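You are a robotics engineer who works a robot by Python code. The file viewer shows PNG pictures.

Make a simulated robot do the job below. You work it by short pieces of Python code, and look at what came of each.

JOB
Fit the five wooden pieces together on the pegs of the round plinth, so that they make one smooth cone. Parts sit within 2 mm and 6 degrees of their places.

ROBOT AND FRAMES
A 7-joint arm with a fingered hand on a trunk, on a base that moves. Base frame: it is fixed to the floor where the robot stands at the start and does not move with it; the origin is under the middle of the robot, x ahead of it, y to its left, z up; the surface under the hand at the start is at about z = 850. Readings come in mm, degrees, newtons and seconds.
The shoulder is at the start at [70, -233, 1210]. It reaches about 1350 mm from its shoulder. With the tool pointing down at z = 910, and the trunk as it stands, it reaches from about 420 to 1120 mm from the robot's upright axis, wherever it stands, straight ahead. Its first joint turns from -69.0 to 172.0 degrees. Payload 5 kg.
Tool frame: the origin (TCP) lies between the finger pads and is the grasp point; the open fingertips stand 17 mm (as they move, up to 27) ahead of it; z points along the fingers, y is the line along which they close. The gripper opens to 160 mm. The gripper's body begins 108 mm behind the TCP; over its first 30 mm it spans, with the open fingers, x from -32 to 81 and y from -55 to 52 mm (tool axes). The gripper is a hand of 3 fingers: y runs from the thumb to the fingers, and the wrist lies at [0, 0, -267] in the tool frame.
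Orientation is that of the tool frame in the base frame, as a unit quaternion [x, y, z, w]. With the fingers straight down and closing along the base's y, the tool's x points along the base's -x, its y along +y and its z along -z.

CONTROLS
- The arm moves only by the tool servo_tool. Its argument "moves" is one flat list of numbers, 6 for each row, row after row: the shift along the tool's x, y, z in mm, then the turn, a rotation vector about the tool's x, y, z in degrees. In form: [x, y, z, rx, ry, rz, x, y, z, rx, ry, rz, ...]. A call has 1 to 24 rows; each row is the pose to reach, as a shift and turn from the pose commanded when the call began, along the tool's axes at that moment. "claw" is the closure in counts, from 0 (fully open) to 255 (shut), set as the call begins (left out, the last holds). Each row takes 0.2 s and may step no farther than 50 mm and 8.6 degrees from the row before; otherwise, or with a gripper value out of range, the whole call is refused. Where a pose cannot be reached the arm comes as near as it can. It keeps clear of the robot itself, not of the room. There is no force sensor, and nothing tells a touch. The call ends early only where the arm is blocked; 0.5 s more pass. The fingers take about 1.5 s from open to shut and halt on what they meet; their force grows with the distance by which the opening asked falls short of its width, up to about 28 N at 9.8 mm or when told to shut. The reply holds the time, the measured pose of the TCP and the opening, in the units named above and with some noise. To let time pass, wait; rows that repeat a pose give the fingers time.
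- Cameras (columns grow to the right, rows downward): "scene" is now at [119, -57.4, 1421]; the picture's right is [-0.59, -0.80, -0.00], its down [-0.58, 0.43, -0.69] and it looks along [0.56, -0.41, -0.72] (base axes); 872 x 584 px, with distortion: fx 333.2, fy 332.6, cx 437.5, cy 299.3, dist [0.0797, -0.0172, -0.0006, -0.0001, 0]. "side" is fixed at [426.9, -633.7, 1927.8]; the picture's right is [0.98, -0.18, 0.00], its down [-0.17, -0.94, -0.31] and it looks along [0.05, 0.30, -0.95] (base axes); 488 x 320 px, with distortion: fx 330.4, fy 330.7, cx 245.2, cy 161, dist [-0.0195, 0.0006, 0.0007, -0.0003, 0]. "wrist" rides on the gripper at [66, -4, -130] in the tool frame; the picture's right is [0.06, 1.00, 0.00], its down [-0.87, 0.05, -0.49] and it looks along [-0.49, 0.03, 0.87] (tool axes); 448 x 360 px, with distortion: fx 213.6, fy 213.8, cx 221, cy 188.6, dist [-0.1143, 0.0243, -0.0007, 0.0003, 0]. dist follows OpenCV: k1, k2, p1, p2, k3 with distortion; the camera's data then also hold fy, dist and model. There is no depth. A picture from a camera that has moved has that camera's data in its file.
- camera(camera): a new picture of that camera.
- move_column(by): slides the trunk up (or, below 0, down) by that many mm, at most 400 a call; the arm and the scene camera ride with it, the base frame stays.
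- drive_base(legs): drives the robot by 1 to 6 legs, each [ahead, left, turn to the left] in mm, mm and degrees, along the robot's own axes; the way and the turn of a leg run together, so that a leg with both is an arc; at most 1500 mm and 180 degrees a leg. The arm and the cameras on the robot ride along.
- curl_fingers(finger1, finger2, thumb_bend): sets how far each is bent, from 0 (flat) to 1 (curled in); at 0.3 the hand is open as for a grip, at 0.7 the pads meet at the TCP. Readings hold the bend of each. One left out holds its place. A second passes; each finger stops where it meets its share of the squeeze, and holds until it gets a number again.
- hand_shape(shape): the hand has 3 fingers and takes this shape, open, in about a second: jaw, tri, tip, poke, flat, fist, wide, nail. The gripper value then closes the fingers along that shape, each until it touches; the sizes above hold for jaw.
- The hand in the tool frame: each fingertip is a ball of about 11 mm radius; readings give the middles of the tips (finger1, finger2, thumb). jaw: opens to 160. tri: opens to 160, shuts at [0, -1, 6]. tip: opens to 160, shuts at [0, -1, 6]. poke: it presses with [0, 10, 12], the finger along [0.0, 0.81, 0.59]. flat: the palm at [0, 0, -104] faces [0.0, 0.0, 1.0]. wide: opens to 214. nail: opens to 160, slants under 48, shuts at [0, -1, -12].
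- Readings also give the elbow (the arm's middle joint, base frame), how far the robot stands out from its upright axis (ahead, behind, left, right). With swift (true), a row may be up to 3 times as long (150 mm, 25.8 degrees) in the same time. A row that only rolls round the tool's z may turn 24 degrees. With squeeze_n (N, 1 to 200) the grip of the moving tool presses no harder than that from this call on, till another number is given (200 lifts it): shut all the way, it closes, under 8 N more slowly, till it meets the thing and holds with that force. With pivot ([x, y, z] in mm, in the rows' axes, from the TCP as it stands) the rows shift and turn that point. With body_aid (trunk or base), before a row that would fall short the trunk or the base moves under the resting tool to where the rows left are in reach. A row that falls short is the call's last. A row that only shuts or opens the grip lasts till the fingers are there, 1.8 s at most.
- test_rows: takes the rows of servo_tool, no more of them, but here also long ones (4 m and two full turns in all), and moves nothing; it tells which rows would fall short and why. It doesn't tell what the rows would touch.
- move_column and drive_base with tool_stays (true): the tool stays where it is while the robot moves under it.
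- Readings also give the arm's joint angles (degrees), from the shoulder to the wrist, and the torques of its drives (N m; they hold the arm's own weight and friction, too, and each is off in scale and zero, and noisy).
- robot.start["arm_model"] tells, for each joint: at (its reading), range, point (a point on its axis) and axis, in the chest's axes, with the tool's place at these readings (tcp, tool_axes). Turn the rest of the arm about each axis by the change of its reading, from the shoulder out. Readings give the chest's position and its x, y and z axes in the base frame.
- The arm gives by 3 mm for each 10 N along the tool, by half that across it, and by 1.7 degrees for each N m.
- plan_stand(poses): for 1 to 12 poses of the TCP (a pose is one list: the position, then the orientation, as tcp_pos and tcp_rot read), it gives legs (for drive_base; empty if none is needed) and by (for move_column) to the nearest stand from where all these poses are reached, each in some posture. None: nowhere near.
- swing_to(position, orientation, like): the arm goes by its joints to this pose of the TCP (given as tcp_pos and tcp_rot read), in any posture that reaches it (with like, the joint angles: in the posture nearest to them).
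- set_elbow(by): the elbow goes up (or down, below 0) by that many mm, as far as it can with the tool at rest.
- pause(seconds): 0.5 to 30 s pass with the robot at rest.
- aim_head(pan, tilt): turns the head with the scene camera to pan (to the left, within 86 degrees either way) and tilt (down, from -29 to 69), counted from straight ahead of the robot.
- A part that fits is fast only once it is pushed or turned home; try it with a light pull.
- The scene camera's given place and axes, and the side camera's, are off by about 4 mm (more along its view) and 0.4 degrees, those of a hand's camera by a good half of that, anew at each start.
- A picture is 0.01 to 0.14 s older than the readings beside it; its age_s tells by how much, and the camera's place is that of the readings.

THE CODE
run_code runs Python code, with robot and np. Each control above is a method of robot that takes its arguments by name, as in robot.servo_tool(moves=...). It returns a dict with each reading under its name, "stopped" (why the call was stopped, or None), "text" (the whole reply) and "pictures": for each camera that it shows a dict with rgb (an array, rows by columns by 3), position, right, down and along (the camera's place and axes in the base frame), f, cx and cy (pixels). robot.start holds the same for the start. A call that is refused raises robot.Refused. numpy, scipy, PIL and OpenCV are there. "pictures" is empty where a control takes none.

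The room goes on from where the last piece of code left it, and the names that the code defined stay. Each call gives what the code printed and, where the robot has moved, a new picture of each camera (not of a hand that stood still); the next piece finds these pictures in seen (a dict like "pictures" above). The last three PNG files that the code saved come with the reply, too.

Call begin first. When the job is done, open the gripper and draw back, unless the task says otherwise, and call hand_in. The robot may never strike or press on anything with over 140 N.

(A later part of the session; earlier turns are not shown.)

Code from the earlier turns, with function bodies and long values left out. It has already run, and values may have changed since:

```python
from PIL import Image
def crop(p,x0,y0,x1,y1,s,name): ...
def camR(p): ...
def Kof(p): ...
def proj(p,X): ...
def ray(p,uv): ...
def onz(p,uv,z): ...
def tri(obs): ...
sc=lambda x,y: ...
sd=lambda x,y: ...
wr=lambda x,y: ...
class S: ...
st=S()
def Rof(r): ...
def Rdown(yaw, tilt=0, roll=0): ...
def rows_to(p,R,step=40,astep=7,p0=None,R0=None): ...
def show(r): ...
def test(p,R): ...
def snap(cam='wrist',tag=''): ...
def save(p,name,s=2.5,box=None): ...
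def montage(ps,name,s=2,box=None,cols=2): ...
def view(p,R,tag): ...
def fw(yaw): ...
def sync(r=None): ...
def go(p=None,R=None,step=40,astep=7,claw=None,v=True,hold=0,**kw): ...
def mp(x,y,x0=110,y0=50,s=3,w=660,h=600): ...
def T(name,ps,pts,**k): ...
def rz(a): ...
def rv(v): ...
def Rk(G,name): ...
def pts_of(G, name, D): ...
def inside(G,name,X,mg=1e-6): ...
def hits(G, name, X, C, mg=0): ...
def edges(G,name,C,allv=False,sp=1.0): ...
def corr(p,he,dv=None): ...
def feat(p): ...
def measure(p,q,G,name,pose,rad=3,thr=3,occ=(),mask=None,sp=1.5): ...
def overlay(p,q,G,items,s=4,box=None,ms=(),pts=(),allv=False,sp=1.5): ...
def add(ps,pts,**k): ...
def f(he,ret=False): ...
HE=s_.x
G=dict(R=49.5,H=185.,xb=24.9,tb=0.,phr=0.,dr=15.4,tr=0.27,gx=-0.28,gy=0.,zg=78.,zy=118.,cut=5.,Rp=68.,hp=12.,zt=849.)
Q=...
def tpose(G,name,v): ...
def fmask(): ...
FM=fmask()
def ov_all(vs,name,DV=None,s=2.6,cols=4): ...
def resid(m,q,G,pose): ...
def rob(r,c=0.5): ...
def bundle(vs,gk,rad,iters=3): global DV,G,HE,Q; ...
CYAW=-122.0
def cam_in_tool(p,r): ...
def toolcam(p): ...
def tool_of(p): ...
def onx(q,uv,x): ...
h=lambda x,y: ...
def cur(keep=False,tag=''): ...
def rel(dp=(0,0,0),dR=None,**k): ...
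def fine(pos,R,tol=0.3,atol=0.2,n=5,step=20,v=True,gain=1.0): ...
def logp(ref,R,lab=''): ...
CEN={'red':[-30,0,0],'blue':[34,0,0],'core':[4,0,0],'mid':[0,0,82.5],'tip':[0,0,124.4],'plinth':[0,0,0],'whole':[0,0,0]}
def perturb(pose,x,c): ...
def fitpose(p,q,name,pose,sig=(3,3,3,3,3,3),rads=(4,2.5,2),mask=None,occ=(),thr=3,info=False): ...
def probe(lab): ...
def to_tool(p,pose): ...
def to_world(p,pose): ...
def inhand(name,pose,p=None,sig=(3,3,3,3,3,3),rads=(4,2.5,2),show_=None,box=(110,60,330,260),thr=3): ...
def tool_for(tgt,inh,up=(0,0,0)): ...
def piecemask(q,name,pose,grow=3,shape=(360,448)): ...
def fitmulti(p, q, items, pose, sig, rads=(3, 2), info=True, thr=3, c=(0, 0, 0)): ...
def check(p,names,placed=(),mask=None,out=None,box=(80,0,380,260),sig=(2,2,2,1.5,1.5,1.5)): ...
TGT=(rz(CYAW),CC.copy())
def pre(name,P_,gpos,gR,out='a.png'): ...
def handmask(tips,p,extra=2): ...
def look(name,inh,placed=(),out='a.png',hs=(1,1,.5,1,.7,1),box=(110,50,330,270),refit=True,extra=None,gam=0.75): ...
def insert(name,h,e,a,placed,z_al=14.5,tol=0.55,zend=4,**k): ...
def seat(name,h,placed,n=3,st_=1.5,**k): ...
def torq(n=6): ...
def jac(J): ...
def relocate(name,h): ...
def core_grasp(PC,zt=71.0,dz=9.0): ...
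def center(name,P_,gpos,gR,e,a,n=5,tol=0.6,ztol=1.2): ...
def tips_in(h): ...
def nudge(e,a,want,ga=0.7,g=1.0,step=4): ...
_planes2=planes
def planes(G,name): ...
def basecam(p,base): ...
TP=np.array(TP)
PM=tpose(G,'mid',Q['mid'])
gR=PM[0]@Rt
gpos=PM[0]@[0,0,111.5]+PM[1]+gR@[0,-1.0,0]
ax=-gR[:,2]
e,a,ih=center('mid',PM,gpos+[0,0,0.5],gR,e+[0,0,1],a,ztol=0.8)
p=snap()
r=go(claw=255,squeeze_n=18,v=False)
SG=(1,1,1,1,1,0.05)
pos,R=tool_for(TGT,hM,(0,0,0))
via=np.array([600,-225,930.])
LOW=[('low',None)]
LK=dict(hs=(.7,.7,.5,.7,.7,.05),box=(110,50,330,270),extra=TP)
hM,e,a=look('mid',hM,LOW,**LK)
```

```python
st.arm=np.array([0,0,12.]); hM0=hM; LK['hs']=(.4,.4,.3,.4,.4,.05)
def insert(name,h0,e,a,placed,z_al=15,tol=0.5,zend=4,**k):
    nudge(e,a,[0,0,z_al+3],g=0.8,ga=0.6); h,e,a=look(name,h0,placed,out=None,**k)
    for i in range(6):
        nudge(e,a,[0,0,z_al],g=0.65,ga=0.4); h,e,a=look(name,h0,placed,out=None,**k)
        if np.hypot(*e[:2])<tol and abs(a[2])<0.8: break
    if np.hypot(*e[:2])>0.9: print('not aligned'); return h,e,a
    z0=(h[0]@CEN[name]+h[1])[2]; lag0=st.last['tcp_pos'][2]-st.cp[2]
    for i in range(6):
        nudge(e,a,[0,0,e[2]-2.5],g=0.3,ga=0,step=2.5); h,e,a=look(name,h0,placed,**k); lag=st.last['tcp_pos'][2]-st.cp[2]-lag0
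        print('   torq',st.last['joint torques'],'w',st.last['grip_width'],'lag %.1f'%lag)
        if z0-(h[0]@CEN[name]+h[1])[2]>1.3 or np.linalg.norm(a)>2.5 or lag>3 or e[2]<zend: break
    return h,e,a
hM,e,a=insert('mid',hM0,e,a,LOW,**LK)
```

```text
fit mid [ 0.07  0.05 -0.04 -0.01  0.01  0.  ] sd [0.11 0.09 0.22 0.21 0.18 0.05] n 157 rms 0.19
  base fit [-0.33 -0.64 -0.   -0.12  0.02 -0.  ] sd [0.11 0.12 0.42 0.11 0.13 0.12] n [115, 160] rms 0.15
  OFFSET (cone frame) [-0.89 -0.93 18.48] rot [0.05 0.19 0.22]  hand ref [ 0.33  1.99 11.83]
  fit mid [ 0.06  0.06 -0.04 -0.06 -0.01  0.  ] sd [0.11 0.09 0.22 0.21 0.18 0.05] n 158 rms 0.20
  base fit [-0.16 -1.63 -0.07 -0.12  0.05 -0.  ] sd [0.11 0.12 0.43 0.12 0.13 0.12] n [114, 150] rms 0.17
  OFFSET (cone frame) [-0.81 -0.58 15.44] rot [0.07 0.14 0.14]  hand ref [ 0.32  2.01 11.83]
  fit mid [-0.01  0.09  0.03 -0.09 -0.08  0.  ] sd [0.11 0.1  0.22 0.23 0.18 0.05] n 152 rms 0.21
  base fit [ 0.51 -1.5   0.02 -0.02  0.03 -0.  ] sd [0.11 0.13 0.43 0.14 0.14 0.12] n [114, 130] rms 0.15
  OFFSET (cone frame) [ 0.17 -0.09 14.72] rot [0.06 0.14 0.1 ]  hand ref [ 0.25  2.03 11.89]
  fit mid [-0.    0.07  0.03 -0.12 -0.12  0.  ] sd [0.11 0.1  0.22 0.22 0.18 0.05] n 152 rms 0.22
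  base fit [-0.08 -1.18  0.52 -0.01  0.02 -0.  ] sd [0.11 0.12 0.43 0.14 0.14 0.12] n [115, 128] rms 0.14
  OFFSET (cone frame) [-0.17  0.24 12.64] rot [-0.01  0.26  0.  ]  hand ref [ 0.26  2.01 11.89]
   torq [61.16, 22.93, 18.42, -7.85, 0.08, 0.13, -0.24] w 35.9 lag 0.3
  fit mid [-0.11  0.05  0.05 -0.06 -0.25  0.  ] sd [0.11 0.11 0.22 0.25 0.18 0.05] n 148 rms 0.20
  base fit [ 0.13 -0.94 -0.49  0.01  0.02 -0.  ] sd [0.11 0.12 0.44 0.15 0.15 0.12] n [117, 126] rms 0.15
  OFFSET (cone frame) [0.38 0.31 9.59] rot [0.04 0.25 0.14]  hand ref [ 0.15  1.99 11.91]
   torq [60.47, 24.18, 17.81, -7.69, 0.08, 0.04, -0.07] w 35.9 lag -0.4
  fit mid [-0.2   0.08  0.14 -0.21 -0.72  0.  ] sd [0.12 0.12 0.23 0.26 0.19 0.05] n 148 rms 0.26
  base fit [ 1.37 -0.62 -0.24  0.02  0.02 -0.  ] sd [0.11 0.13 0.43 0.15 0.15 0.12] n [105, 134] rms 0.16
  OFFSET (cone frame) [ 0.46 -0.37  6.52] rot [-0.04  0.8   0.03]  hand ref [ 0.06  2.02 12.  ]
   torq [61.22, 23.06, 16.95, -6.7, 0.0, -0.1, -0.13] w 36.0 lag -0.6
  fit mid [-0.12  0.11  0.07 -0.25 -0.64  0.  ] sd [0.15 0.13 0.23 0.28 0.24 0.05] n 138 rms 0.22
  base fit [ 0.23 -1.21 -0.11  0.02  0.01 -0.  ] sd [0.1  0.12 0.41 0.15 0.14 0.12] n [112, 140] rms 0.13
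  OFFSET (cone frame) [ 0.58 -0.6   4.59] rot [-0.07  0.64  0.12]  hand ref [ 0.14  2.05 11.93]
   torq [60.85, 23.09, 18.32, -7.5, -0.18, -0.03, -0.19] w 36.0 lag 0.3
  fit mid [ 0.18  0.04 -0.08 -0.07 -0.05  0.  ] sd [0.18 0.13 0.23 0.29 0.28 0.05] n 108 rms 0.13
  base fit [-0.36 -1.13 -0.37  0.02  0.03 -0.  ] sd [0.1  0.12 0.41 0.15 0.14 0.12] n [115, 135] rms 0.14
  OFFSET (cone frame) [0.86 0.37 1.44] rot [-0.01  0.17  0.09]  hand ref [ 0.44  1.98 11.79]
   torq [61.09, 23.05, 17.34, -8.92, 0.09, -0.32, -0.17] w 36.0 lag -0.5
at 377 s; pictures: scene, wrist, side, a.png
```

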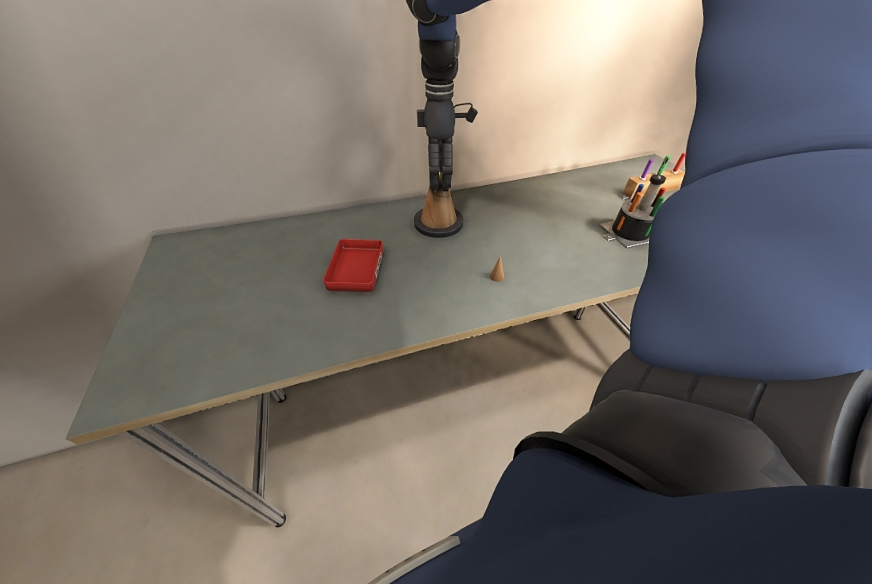

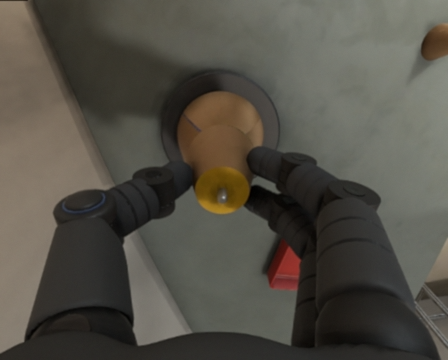

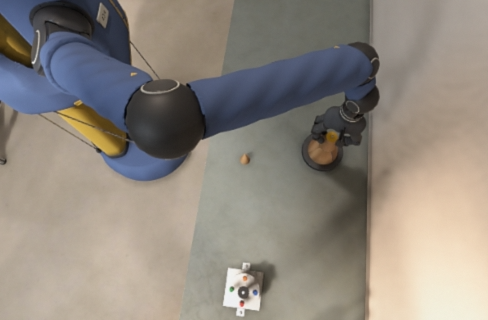

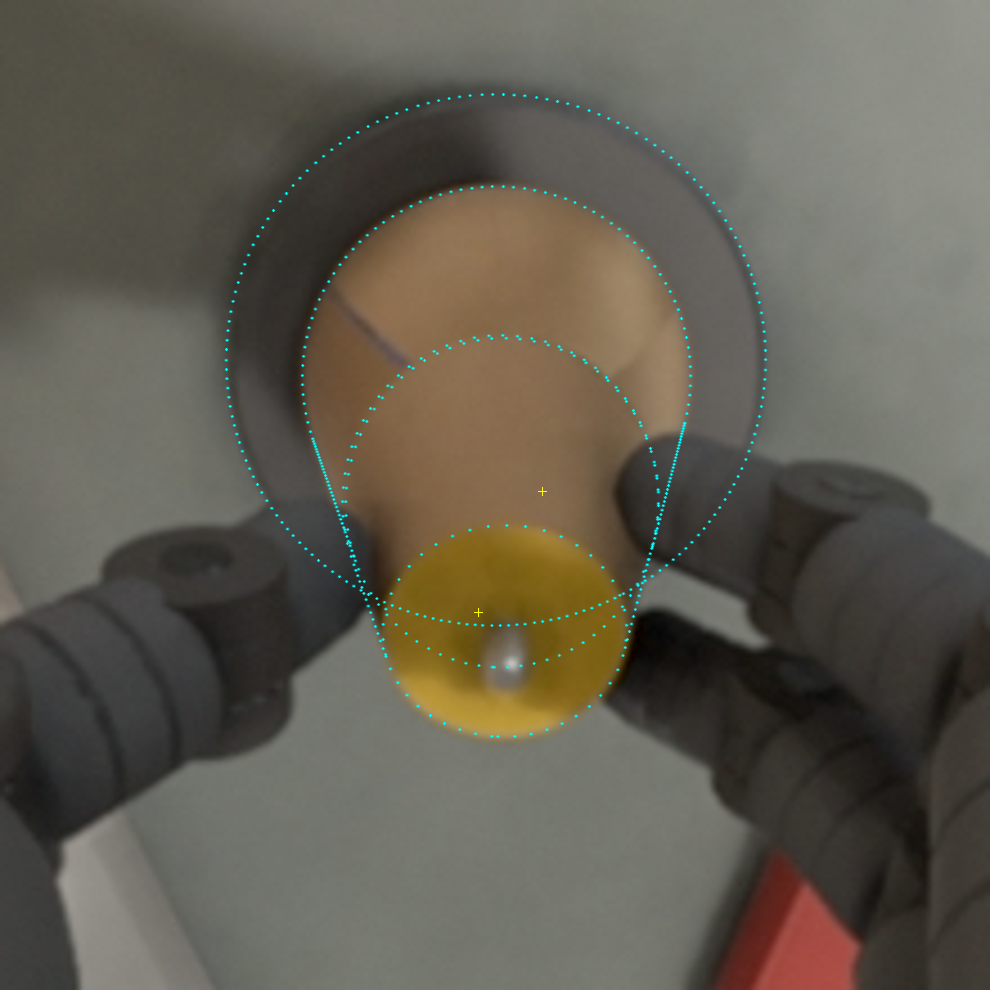

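```python
for i in range(2):
    rel(TGT[0]@[-0.3,0,-1.5],step=2,v=False); st.last=robot.pause(seconds=0.5); hM,e,a=look('mid',hM0,LOW,out=None,**LK); print('   ',st.last['joint torques'],st.last['tcp_pos'],st.cp)
rel([0,0,1],v=False)
r=go(claw=175,v=False); print(r['grip_width']); go(claw=120,v=False)
rel([0,0,70],step=15,v=False); go(claw=0,v=False)
go([748,-306,1055],Rdown(-20))
x1=view([750,-308,1015],Rdown(-32,-42),'asm')
def planes(G,name):
    if name=='low': pl=_planes2(G,'core'); return [pl[0],pl[3]]
    if name=='lowmid': return [_planes2(G,'core')[0],_planes2(G,'mid')[1]]
    return _planes2(G,name)
CEN['lowmid']=[0,0,0]
q=corr(x1,HE); base,ms=fitmulti(x1,q,[('plinth',None,FM),('lowmid',None,FM)],TGT,(1,1,.7,.15,.15,.15))
montage([overlay(x1,q,G,[],s=4,box=(120,0,330,220)),overlay(x1,q,G,[('lowmid',base),('plinth',base)],s=4,box=(120,0,330,220),sp=3)],'a.png',1)
```

```text
fit mid [ 0.16  0.14 -0.06 -0.26  0.26  0.  ] sd [0.17 0.13 0.23 0.28 0.26 0.05] n 133 rms 0.22
  base fit [ 0.92 -0.96  0.1   0.02  0.04 -0.  ] sd [0.1  0.12 0.4  0.15 0.14 0.12] n [121, 132] rms 0.16
  OFFSET (cone frame) [0.06 0.64 0.51] rot [-0.22 -0.26  0.08]  hand ref [ 0.42  2.08 11.81]
    [61.68, 23.73, 17.82, -8.87, 0.4, -0.39, -0.13] [756.0, -310.8, 978.8] [ 755.01 -309.67  978.16]
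  fit mid [ 0.16  0.3  -0.18 -0.1   0.26  0.  ] sd [0.17 0.13 0.23 0.28 0.27 0.05] n 120 rms 0.18
  base fit [ 0.94 -1.01  0.02  0.02  0.03 -0.  ] sd [0.1  0.12 0.4  0.15 0.14 0.12] n [115, 135] rms 0.16
  OFFSET (cone frame) [0.16 0.42 0.34] rot [-0.03 -0.24  0.08]  hand ref [ 0.43  2.24 11.68]
    [57.34, 22.64, 15.94, -7.47, 0.31, -0.64, -0.23] [755.9, -310.9, 978.4] [ 755.17 -309.41  976.66]
49.9
t 386.4 pos [748.6, -307.2, 1054.2] err [ 0.6 -1.2 -0.8] rerr [ 0.    0.   -0.51] w 159.4 J [-38.1, 135.2, 31.9, 91.0, -73.2, 33.4, 53.5] stopped None
t 388.3 pos [750.6, -309.4, 1015.2] err [ 0.6 -1.4  0.2] rerr [-0.16  0.15 -0.56] w 159.4 J [-33.7, 127.5, 29.1, 120.2, -63.3, -21.6, 87.4] stopped None
  base fit [-1.09  0.81  1.22  0.28 -0.06  0.  ] sd [0.23 0.15 0.18 0.08 0.1  0.15] n [93, 259] rms 0.30
at 389 s; pictures: scene, wrist, side, a.png
```

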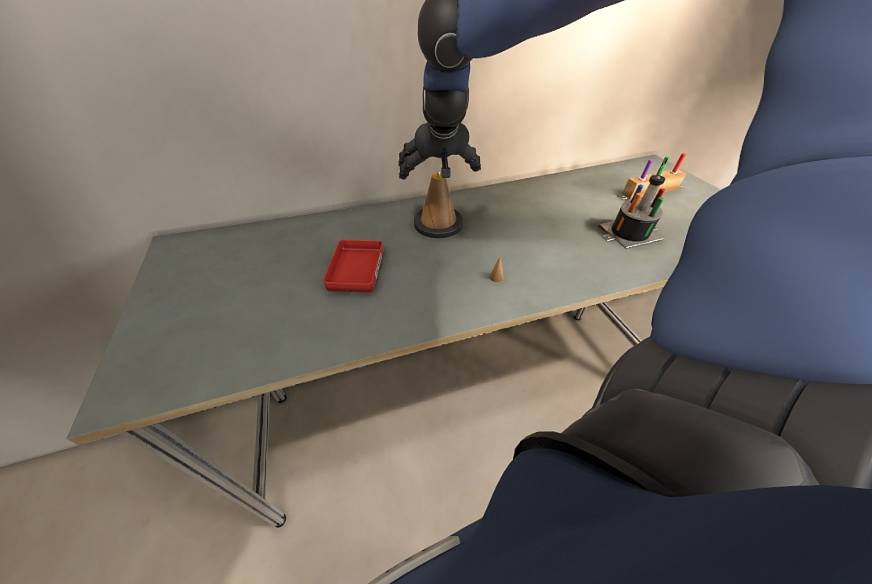

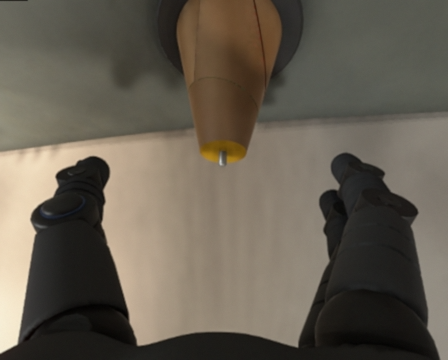

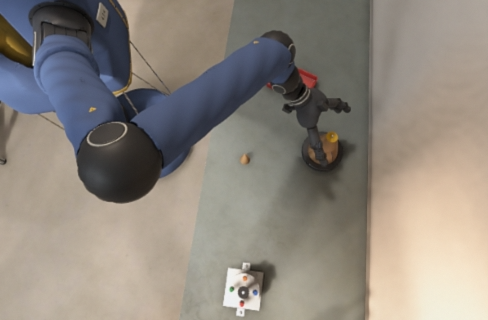

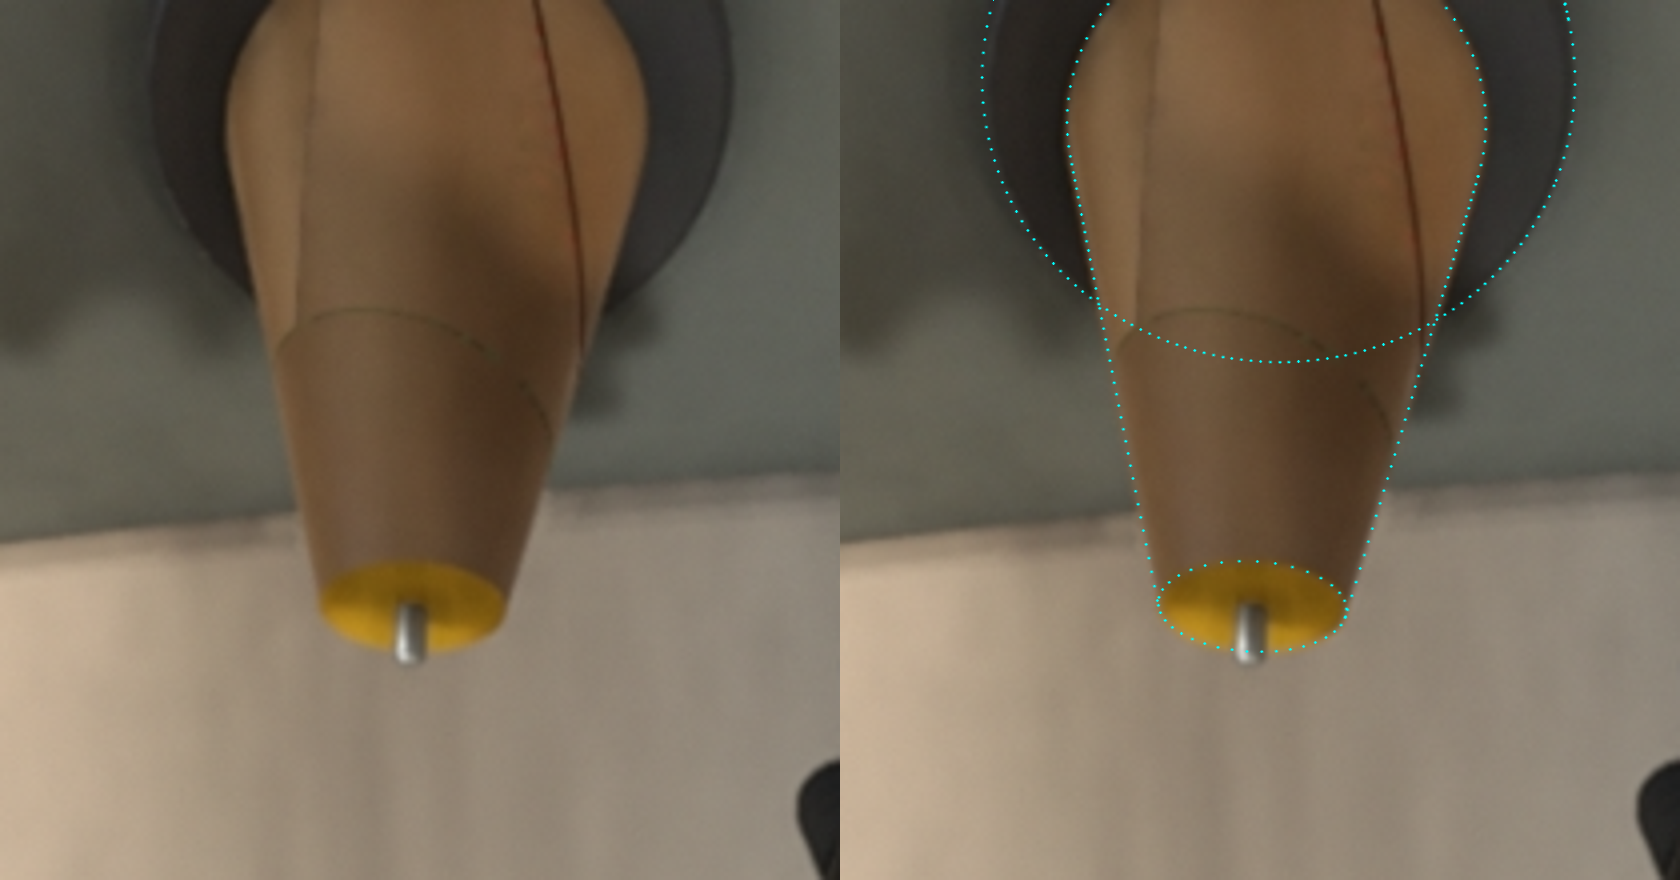

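```python
go([690,-290,1070],Rdown(-10,-10))
PT=tpose(G,'tip',Q['tip']); CEN['tip']=[0,0,G['zy']]; gR=Rdown(0); gpos=PT[1]+[0,0,G['zy']+22.5]+gR@[0,1.7,0]; print(gpos)
print(test(gpos+[0,0,120],gR))
go(gpos+[0,0,130],gR,claw=140); print(test(gpos,gR))
go(gpos+[0,0,60],gR,step=20); st.last=robot.pause(seconds=0.5)
e,a,ih=pre('tip',PT,gpos,gR,out=None)
e,a,ih=center('tip',PT,gpos+[0,0,0.5],gR,e+[0,0,1],a,ztol=0.8)
print(st.last['joint angles'],tips_in(ih),ih[0]@CEN['tip']+ih[1])
p=snap(); Image.fromarray(overlay(p,toolcam(p),G,[('tip',ih)],s=4,box=(110,60,330,260),sp=2.5)).save('a.png')
```

```text
t 390.4 pos [690.9, -290.7, 1070.3] err [ 0.9 -0.7  0.3] rerr [ 0.17 -0.27 -0.12] w 159.4 J [-27.4, 126.9, 31.0, 107.6, -70.2, 21.9, 52.9] stopped None
[ 488.38 -288.17  870.85]
every row is in reach
fingertips at the last pose, as now bent (base frame): [[474.0, -198.0, 984.0], [504.0, -198.0, 984.0], [489.0, -380.0, 986.0]]
t 392.1 pos [490.3, -287.3, 999.7] err [ 1.9  0.9 -1.2] rerr [-0.23 -0.34 -0.11] w 74.3 J [-8.2, 121.7, 10.5, 128.4, -69.9, 23.9, 48.4] stopped None
every row is in reach
fingertips at the last pose, as now bent (base frame): [[474.0, -242.0, 863.0], [504.0, -242.0, 863.0], [489.0, -339.0, 866.0]]
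t 393.4 pos [489.4, -288.1, 929.0] err [ 1.   0.1 -1.9] rerr [-0.11  0.11 -0.34] w 71.0 J [-14.4, 119.3, 9.2, 129.4, -66.4, 16.9, 49.5] stopped None
  fit tip [-0.96 -0.32  0.38  0.05  0.04 -0.  ] sd [0.31 0.13 0.77 0.14 0.14 0.3 ] n 161 rms 0.15
  to go [ -0.52   0.17 -58.93] [0.15 0.1  0.22]
  fit tip [-0.2  -0.91  0.84  0.01  0.05 -0.  ] sd [0.28 0.1  0.55 0.12 0.15 0.3 ] n 170 rms 0.15
  to go [ 0.86 -0.7   0.74] [0.16 0.18 0.22]
  fit tip [-0.16  0.01  0.18  0.04  0.03 -0.  ] sd [0.29 0.1  0.58 0.12 0.15 0.3 ] n 167 rms 0.15
  to go [-0.03  0.31  0.17] [0.21 0.17 0.25]
[-20.5, 117.8, 8.8, 129.5, -63.0, 11.0, 49.7] [[-14.76  47.25 139.74]
 [ 15.14  47.52 140.03]
 [ -0.37 -46.21 142.72]] [ 0.08 -1.33 22.83]
at 397 s; pictures: scene, wrist, side, a.png
```

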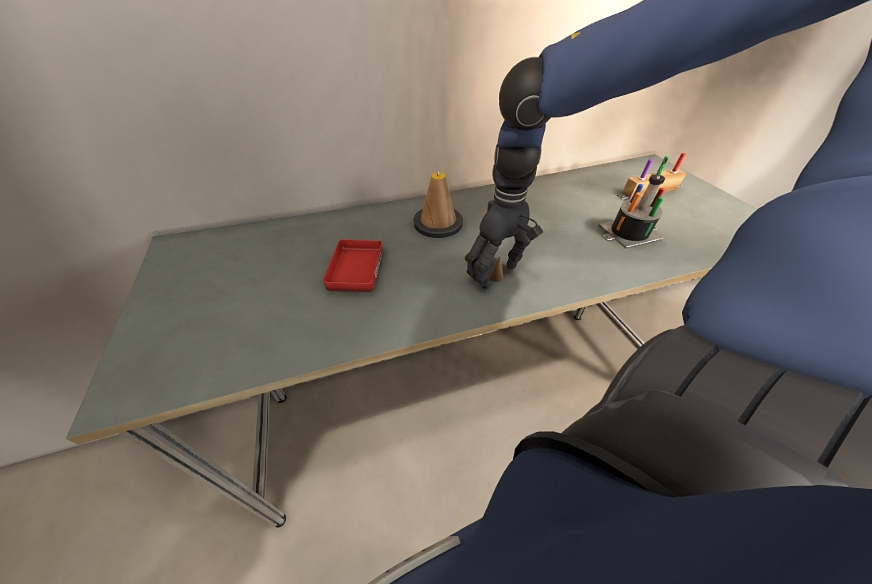

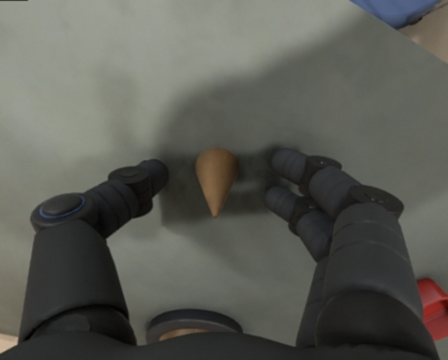

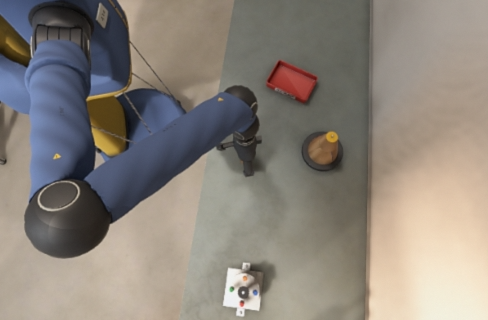

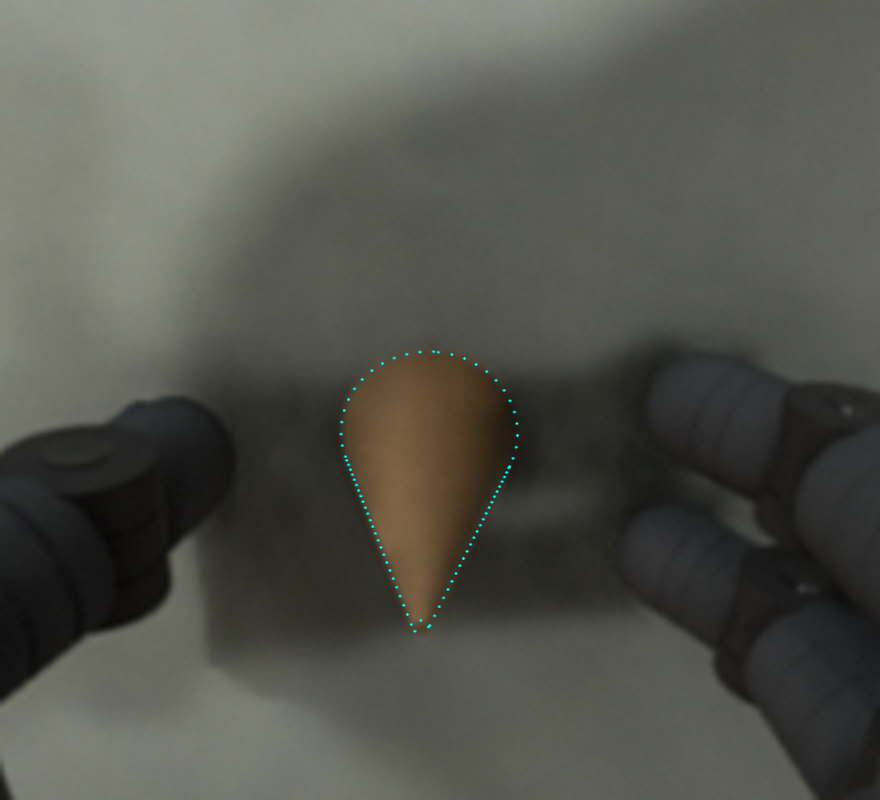

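```python
gpos=PT[1]+[0,0,G['zy']+23]+gR@[0,-1.8,0]
e,a,ih=pre('tip',PT,gpos,gR,out=None); e,a,ih=center('tip',PT,gpos,gR,e,a,ztol=0.8)
r=go(claw=205,v=False); print(r['grip_width'],tips_in(ih))
SG=(2,2,1,2,2,.05)
r=go(claw=255,squeeze_n=5,v=False); st.last=robot.pause(seconds=1); hT=inhand('tip',ih,sig=SG); print(st.last['grip_width'],tips_in(hT))
r=go(claw=255,squeeze_n=10,v=False); st.last=robot.pause(seconds=1); hT=inhand('tip',hT,sig=SG); print(st.last['grip_width'],tips_in(hT))
for i in range(2):
    rel([0,0,2.5],step=1,v=False); hT=inhand('tip',hT,sig=(2,2,2,2,2,.05),show_='a.png'); print(st.last['grip_width'],tips_in(hT),st.last['tcp_pos'])
```

```text
fit tip [-0.24  0.02  0.36  0.01  0.03 -0.  ] sd [0.29 0.1  0.58 0.12 0.15 0.3 ] n 170 rms 0.14
  to go [-0.11 -3.19  0.36] [0.18 0.18 0.25]
  fit tip [ 0.2  -1.05  0.35  0.06  0.03 -0.  ] sd [0.28 0.1  0.56 0.12 0.14 0.3 ] n 170 rms 0.14
  to go [-0.23 -0.38 -0.83] [-0.22 -0.22 -0.28]
  fit tip [ 0.56 -0.16  1.38  0.02  0.05  0.  ] sd [0.28 0.1  0.56 0.12 0.14 0.3 ] n 170 rms 0.18
  to go [ 0.42  0.79 -0.7 ] [-0.2  -0.2  -0.33]
  fit tip [ 0.25 -0.49  0.62  0.06  0.05  0.  ] sd [0.27 0.1  0.55 0.12 0.15 0.3 ] n 171 rms 0.17
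  to go [0.34 0.02 0.49] [-0.01  0.12  0.3 ]
31.3 [[-15.51  23.39 140.91]
 [ 14.88  23.03 141.67]
 [ -1.29 -27.39 142.73]]
  fit tip [ 0.7   0.57 -0.15  0.49  0.68 -0.  ] sd [0.36 0.22 0.9  0.38 0.82 0.05] n 85 rms 0.16
  in hand: ref [ 0.39  2.36 22.37] axes [[-1.0, 0.005, 0.014], [0.005, 1.0, 0.009], [-0.014, 0.009, -1.0]]
17.4 [[-14.65  15.88 140.32]
 [ 15.66  16.72 140.16]
 [ -0.37 -23.8  140.98]]
  fit tip [-0.26  0.19  0.06 -0.13 -1.35 -0.  ] sd [0.38 0.25 0.91 0.42 0.84 0.05] n 77 rms 0.16
  in hand: ref [ 0.13  2.55 22.43] axes [[-1.0, 0.005, -0.01], [0.005, 1.0, 0.007], [0.01, 0.007, -1.0]]
16.5 [[-14.53  15.72 140.69]
 [ 15.16  14.97 140.1 ]
 [ -0.03 -22.56 141.  ]]
  fit tip [ 0.1   0.13 -0.03  0.19 -0.44 -0.  ] sd [0.53 0.25 1.51 0.41 0.91 0.05] n 73 rms 0.09
  in hand: ref [ 0.23  2.68 22.4 ] axes [[-1.0, 0.005, -0.017], [0.005, 1.0, 0.01], [0.017, 0.01, -1.0]]
16.6 [[-14.31  15.53 140.82]
 [ 15.37  14.78 140.  ]
 [  0.19 -22.75 140.89]] [488.1, -291.2, 874.9]
  fit tip [-0.01 -0.01  0.26  0.    0.07  0.  ] sd [0.53 0.26 1.53 0.41 0.91 0.05] n 73 rms 0.10
  in hand: ref [ 0.22  2.68 22.66] axes [[-1.0, 0.005, -0.016], [0.005, 1.0, 0.01], [0.016, 0.01, -1.0]]
16.6 [[-14.34  15.53 141.06]
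 [ 15.35  14.79 140.28]
 [  0.17 -22.75 141.15]] [489.0, -291.5, 877.5]
at 407 s; pictures: scene, wrist, side, a.png
```

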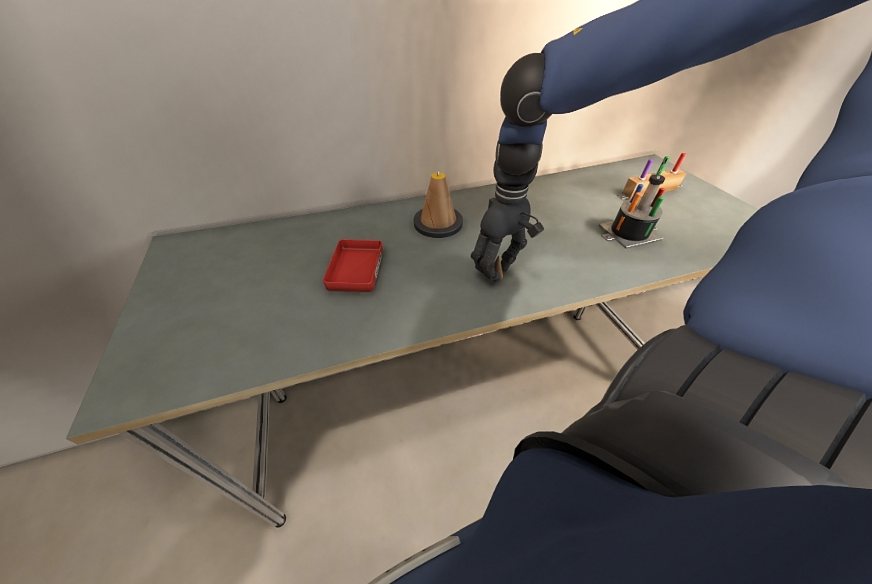

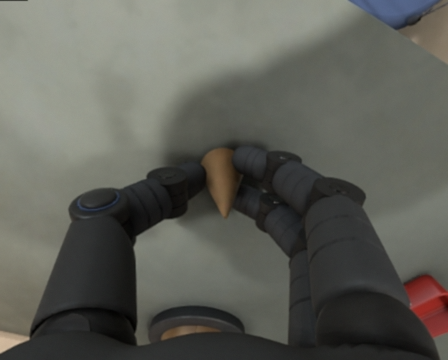

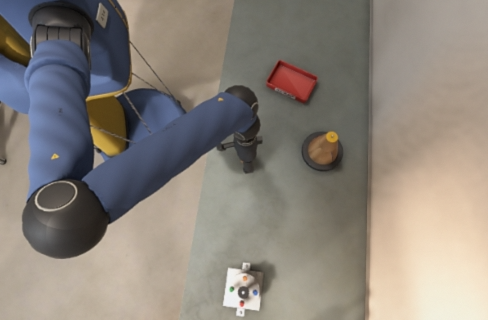

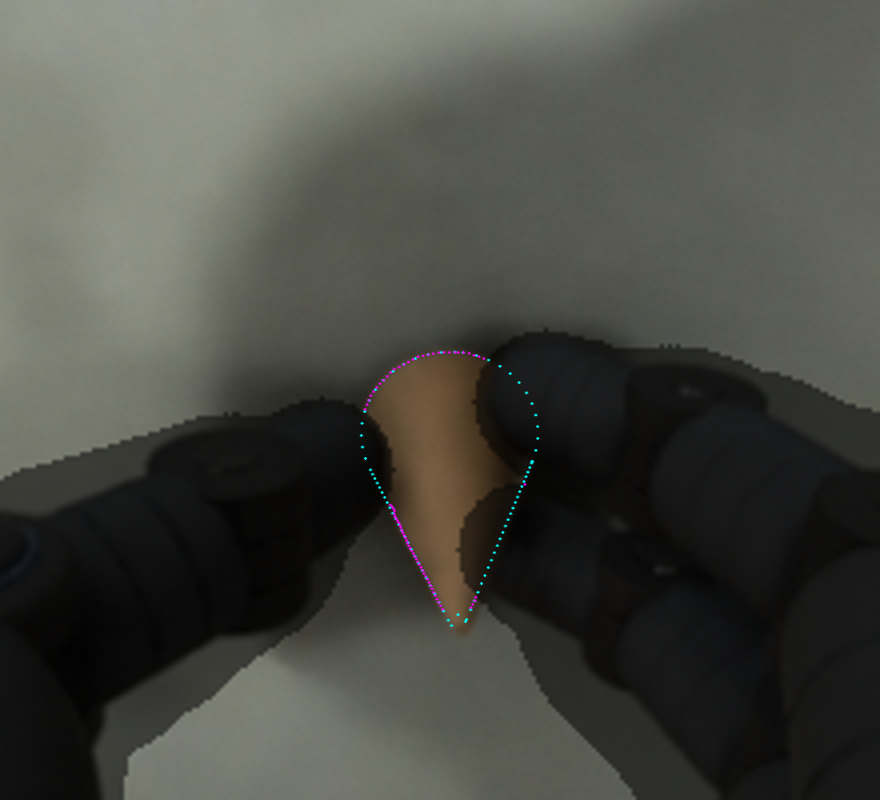

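```python
um=~piecemask(toolcam(st.pics[-1]),'tip',hT,4); um[:,:222]=False; um[:184]=False; st.unmask=um
TY=-10
h0=(ih[0]@rz(CYAW-TY),None); h0=(h0[0],hT[0]@CEN['tip']+hT[1]-h0[0]@CEN['tip'])
rel([0,0,40],step=8); hT=inhand('tip',h0,sig=(1,1,.4,1,.5,.05),show_='b.png')
pos,R=tool_for(TGT,hT,(0,0,0)); print(pos,R)
go([620,-300,pos[2]+45],R,step=12); hT=inhand('tip',hT,sig=(1,1,.4,1,.5,.05)); print(test(pos+[0,0,40],R))
go(pos+[0,0,36],R,step=12); st.last=robot.pause(seconds=0.5); print(test(pos,R))
LM=[('lowmid',None)]; LK=dict(hs=(.5,.5,.3,.5,.4,.05),box=(110,50,330,270),extra=np.array([[0,0,G['zy']+9]]))
hT0=hT; hT,e,a=look('tip',hT0,LM,**LK)
```

```text
t 408.5 pos [488.2, -292.2, 917.7] err [-0.3 -0.8 -0. ] rerr [-0.04 -0.03 -0.28] w 16.6 J [-15.1, 118.8, 8.6, 129.3, -65.8, 15.7, 49.0] stopped None
  fit tip [ 0.22  0.07 -0.12  1.22  0.13  0.  ] sd [0.21 0.19 0.37 0.27 0.35 0.05] n 109 rms 0.19
  in hand: ref [ 0.44  2.75 22.54] axes [[0.37, -0.929, -0.022], [-0.929, -0.37, -0.004], [-0.004, 0.022, -1.0]]
[ 753.07 -311.56 1011.53] [[-0.98  0.18  0.01]
 [ 0.18  0.98  0.02]
 [-0.    0.02 -1.  ]]
t 412.2 pos [619.1, -300.3, 1056.1] err [-0.9 -0.3 -0.4] rerr [ 0.4  -0.02  0.09] w 16.6 J [-20.2, 130.7, 18.1, 110.4, -66.7, 32.8, 51.9] stopped None
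  fit tip [-0.13 -0.   -0.12  0.23  0.09  0.  ] sd [0.21 0.19 0.36 0.31 0.4  0.05] n 107 rms 0.16
  in hand: ref [ 0.31  2.74 22.42] axes [[0.37, -0.929, -0.026], [-0.929, -0.37, -0.004], [-0.006, 0.026, -1.0]]
every row is in reach
fingertips at the last pose, as now bent (base frame): [[742.0, -292.0, 1046.0], [772.0, -297.0, 1046.0], [750.0, -332.0, 1046.0]]
t 415.1 pos [754.1, -314.2, 1045.2] err [ 1.  -2.6 -2.3] rerr [ 0.03 -0.21 -0.48] w 16.6 J [-35.7, 137.6, 24.6, 91.3, -65.3, 36.6, 45.8] stopped None
every row is in reach
fingertips at the last pose, as now bent (base frame): [[742.0, -292.0, 1006.0], [772.0, -297.0, 1006.0], [750.0, -332.0, 1007.0]]
  fit tip [ 0.16  0.16 -0.1   0.54  0.09  0.  ] sd [0.2  0.16 0.27 0.24 0.32 0.05] n 111 rms 0.18
  base fit [-0.09 -0.64  1.35  0.21  0.07 -0.  ] sd [0.13 0.1  0.4  0.09 0.08 0.12] n [209, 234] rms 0.20
  OFFSET (cone frame) [ 0.41  1.49 32.73] rot [ 0.59 -0.82 -0.41]  hand ref [ 0.46  2.9  22.32]
at 416 s; pictures: scene, wrist, side, b.png, a.png
```

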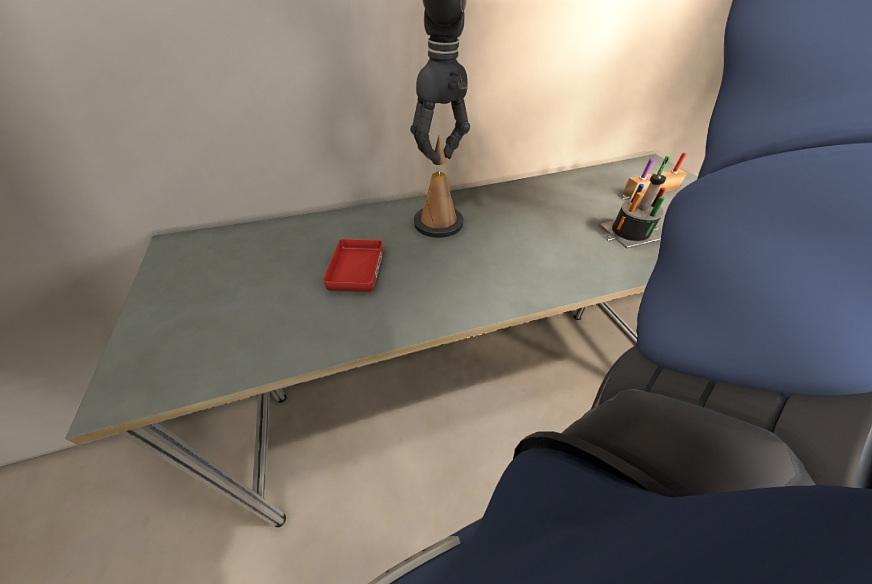

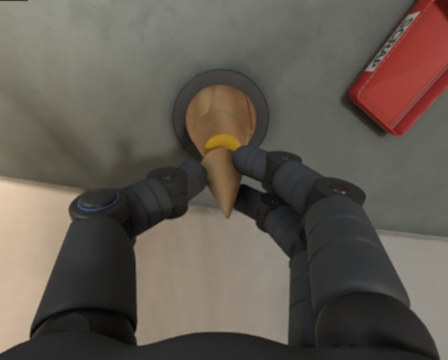

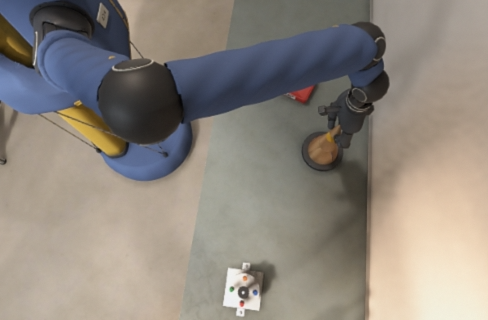

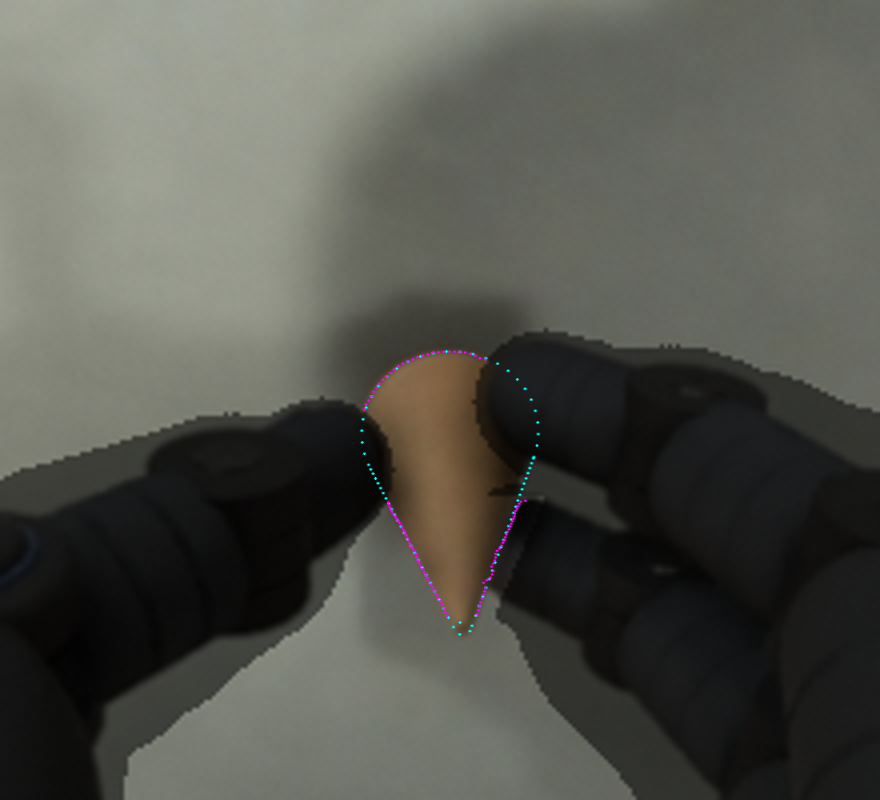

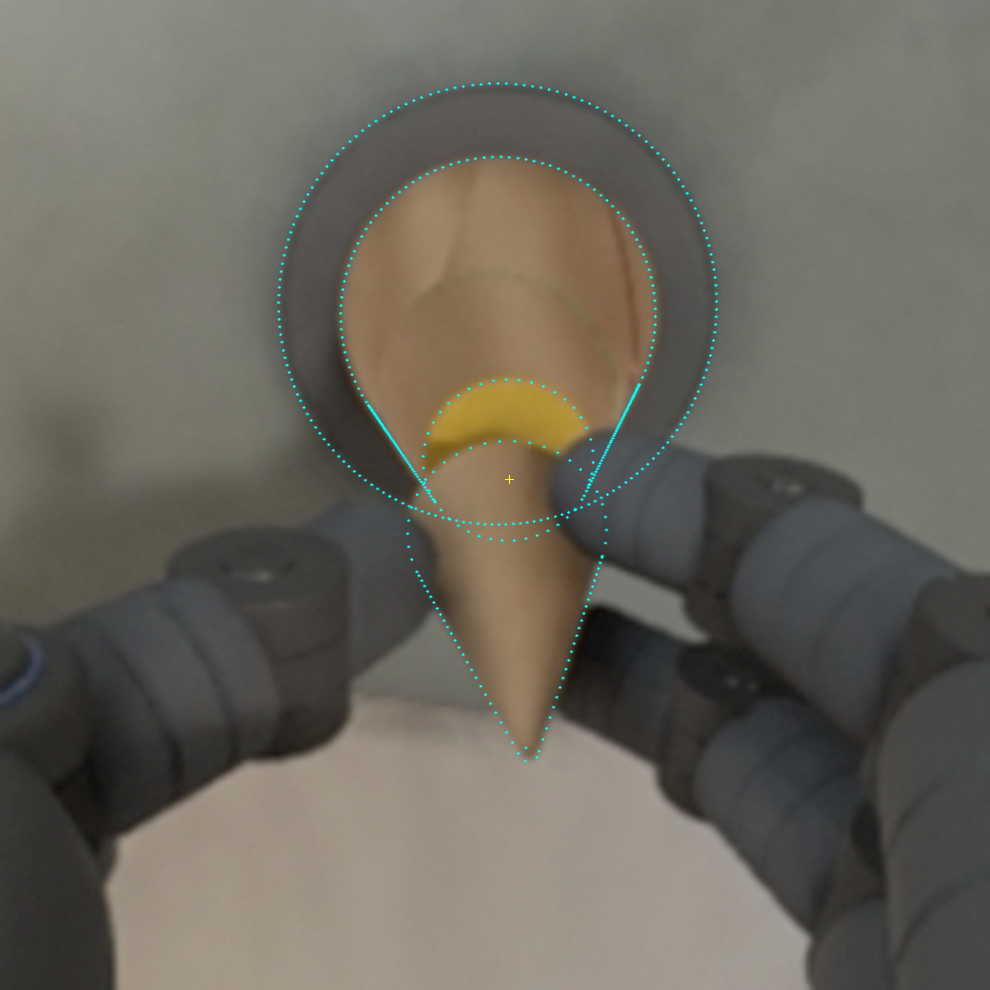

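```python
st.arm=np.array([0,0,22.]); hT0=hT
hT,e,a=insert('tip',hT0,e,a,LM,**LK)
```

```text
fit tip [ 0.1  -0.04 -0.05  0.16 -0.01 -0.  ] sd [0.2  0.16 0.27 0.25 0.31 0.05] n 111 rms 0.14
  base fit [-0.59 -0.21  1.03  0.22  0.07  0.  ] sd [0.14 0.1  0.41 0.11 0.1  0.12] n [190, 212] rms 0.20
  OFFSET (cone frame) [-0.99 -1.65 18.89] rot [-0.01 -0.5   0.05]  hand ref [ 0.56  2.87 22.27]
  fit tip [ 0.12 -0.01 -0.06  0.13 -0.02 -0.  ] sd [0.21 0.18 0.27 0.26 0.32 0.05] n 108 rms 0.16
  base fit [-0.32 -1.55  0.81  0.2   0.05 -0.  ] sd [0.14 0.1  0.41 0.11 0.1  0.12] n [195, 205] rms 0.20
  OFFSET (cone frame) [-0.25 -0.03 14.55] rot [-0.01 -0.48  0.05]  hand ref [ 0.58  2.89 22.26]
  fit tip [ 0.06  0.02 -0.03  0.11 -0.05 -0.  ] sd [0.21 0.17 0.27 0.26 0.31 0.05] n 108 rms 0.13
  base fit [-0.53 -0.71  1.43  0.23  0.06 -0.  ] sd [0.13 0.11 0.42 0.12 0.11 0.12] n [189, 204] rms 0.22
  OFFSET (cone frame) [ 0.14  0.09 12.71] rot [ 0.03 -0.43  0.1 ]  hand ref [ 0.52  2.92 22.29]
   torq [58.6, 24.05, 17.45, -7.83, 0.19, 0.04, -0.09] w 16.6 lag -0.3
  fit tip [ 0.07  0.   -0.04  0.16 -0.06 -0.  ] sd [0.2  0.17 0.27 0.25 0.31 0.05] n 110 rms 0.15
  base fit [-0.57 -0.98  1.26  0.23  0.1  -0.  ] sd [0.13 0.1  0.41 0.11 0.1  0.12] n [194, 203] rms 0.22
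  OFFSET (cone frame) [-0.46  0.44 10.81] rot [ 0.03 -0.52 -0.04]  hand ref [ 0.54  2.91 22.28]
   torq [58.59, 25.23, 17.62, -8.28, 0.03, 0.13, -0.15] w 16.6 lag 0.4
  fit tip [ 0.08  0.03 -0.01  0.09 -0.05 -0.  ] sd [0.21 0.17 0.27 0.26 0.32 0.05] n 107 rms 0.12
  base fit [-0.03 -0.5   1.99  0.24  0.08 -0.  ] sd [0.14 0.1  0.42 0.13 0.15 0.12] n [199, 187] rms 0.24
  OFFSET (cone frame) [ 0.02 -0.25  8.94] rot [ 0.01 -0.34  0.09]  hand ref [ 0.54  2.93 22.31]
   torq [58.33, 24.7, 17.25, -9.03, 0.09, 0.02, -0.22] w 16.6 lag 1.7
  fit tip [-0.01  0.03  0.    0.13 -0.16 -0.  ] sd [0.22 0.17 0.27 0.26 0.32 0.05] n 106 rms 0.18
  base fit [0.01 0.54 1.58 0.23 0.07 0.  ] sd [0.13 0.1  0.4  0.13 0.15 0.12] n [197, 185] rms 0.23
  OFFSET (cone frame) [0.32 0.03 5.7 ] rot [ 0.1  -0.38  0.07]  hand ref [ 0.46  2.93 22.32]
   torq [59.08, 24.34, 17.28, -7.84, 0.1, 0.04, -0.12] w 16.6 lag -0.1
  fit tip [ 0.02  0.11 -0.06  0.11  0.01 -0.  ] sd [0.22 0.17 0.27 0.25 0.31 0.05] n 109 rms 0.17
  base fit [ 0.5   0.53  0.79  0.18  0.06 -0.  ] sd [0.13 0.1  0.4  0.13 0.15 0.12] n [196, 184] rms 0.22
  OFFSET (cone frame) [-0.11  0.72  2.91] rot [-0.14 -0.4   0.12]  hand ref [ 0.49  3.02 22.26]
   torq [59.49, 24.17, 17.2, -8.93, 0.15, -0.2, -0.29] w 16.6 lag 0.4
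at 424 s; pictures: scene, wrist, side, a.png
```

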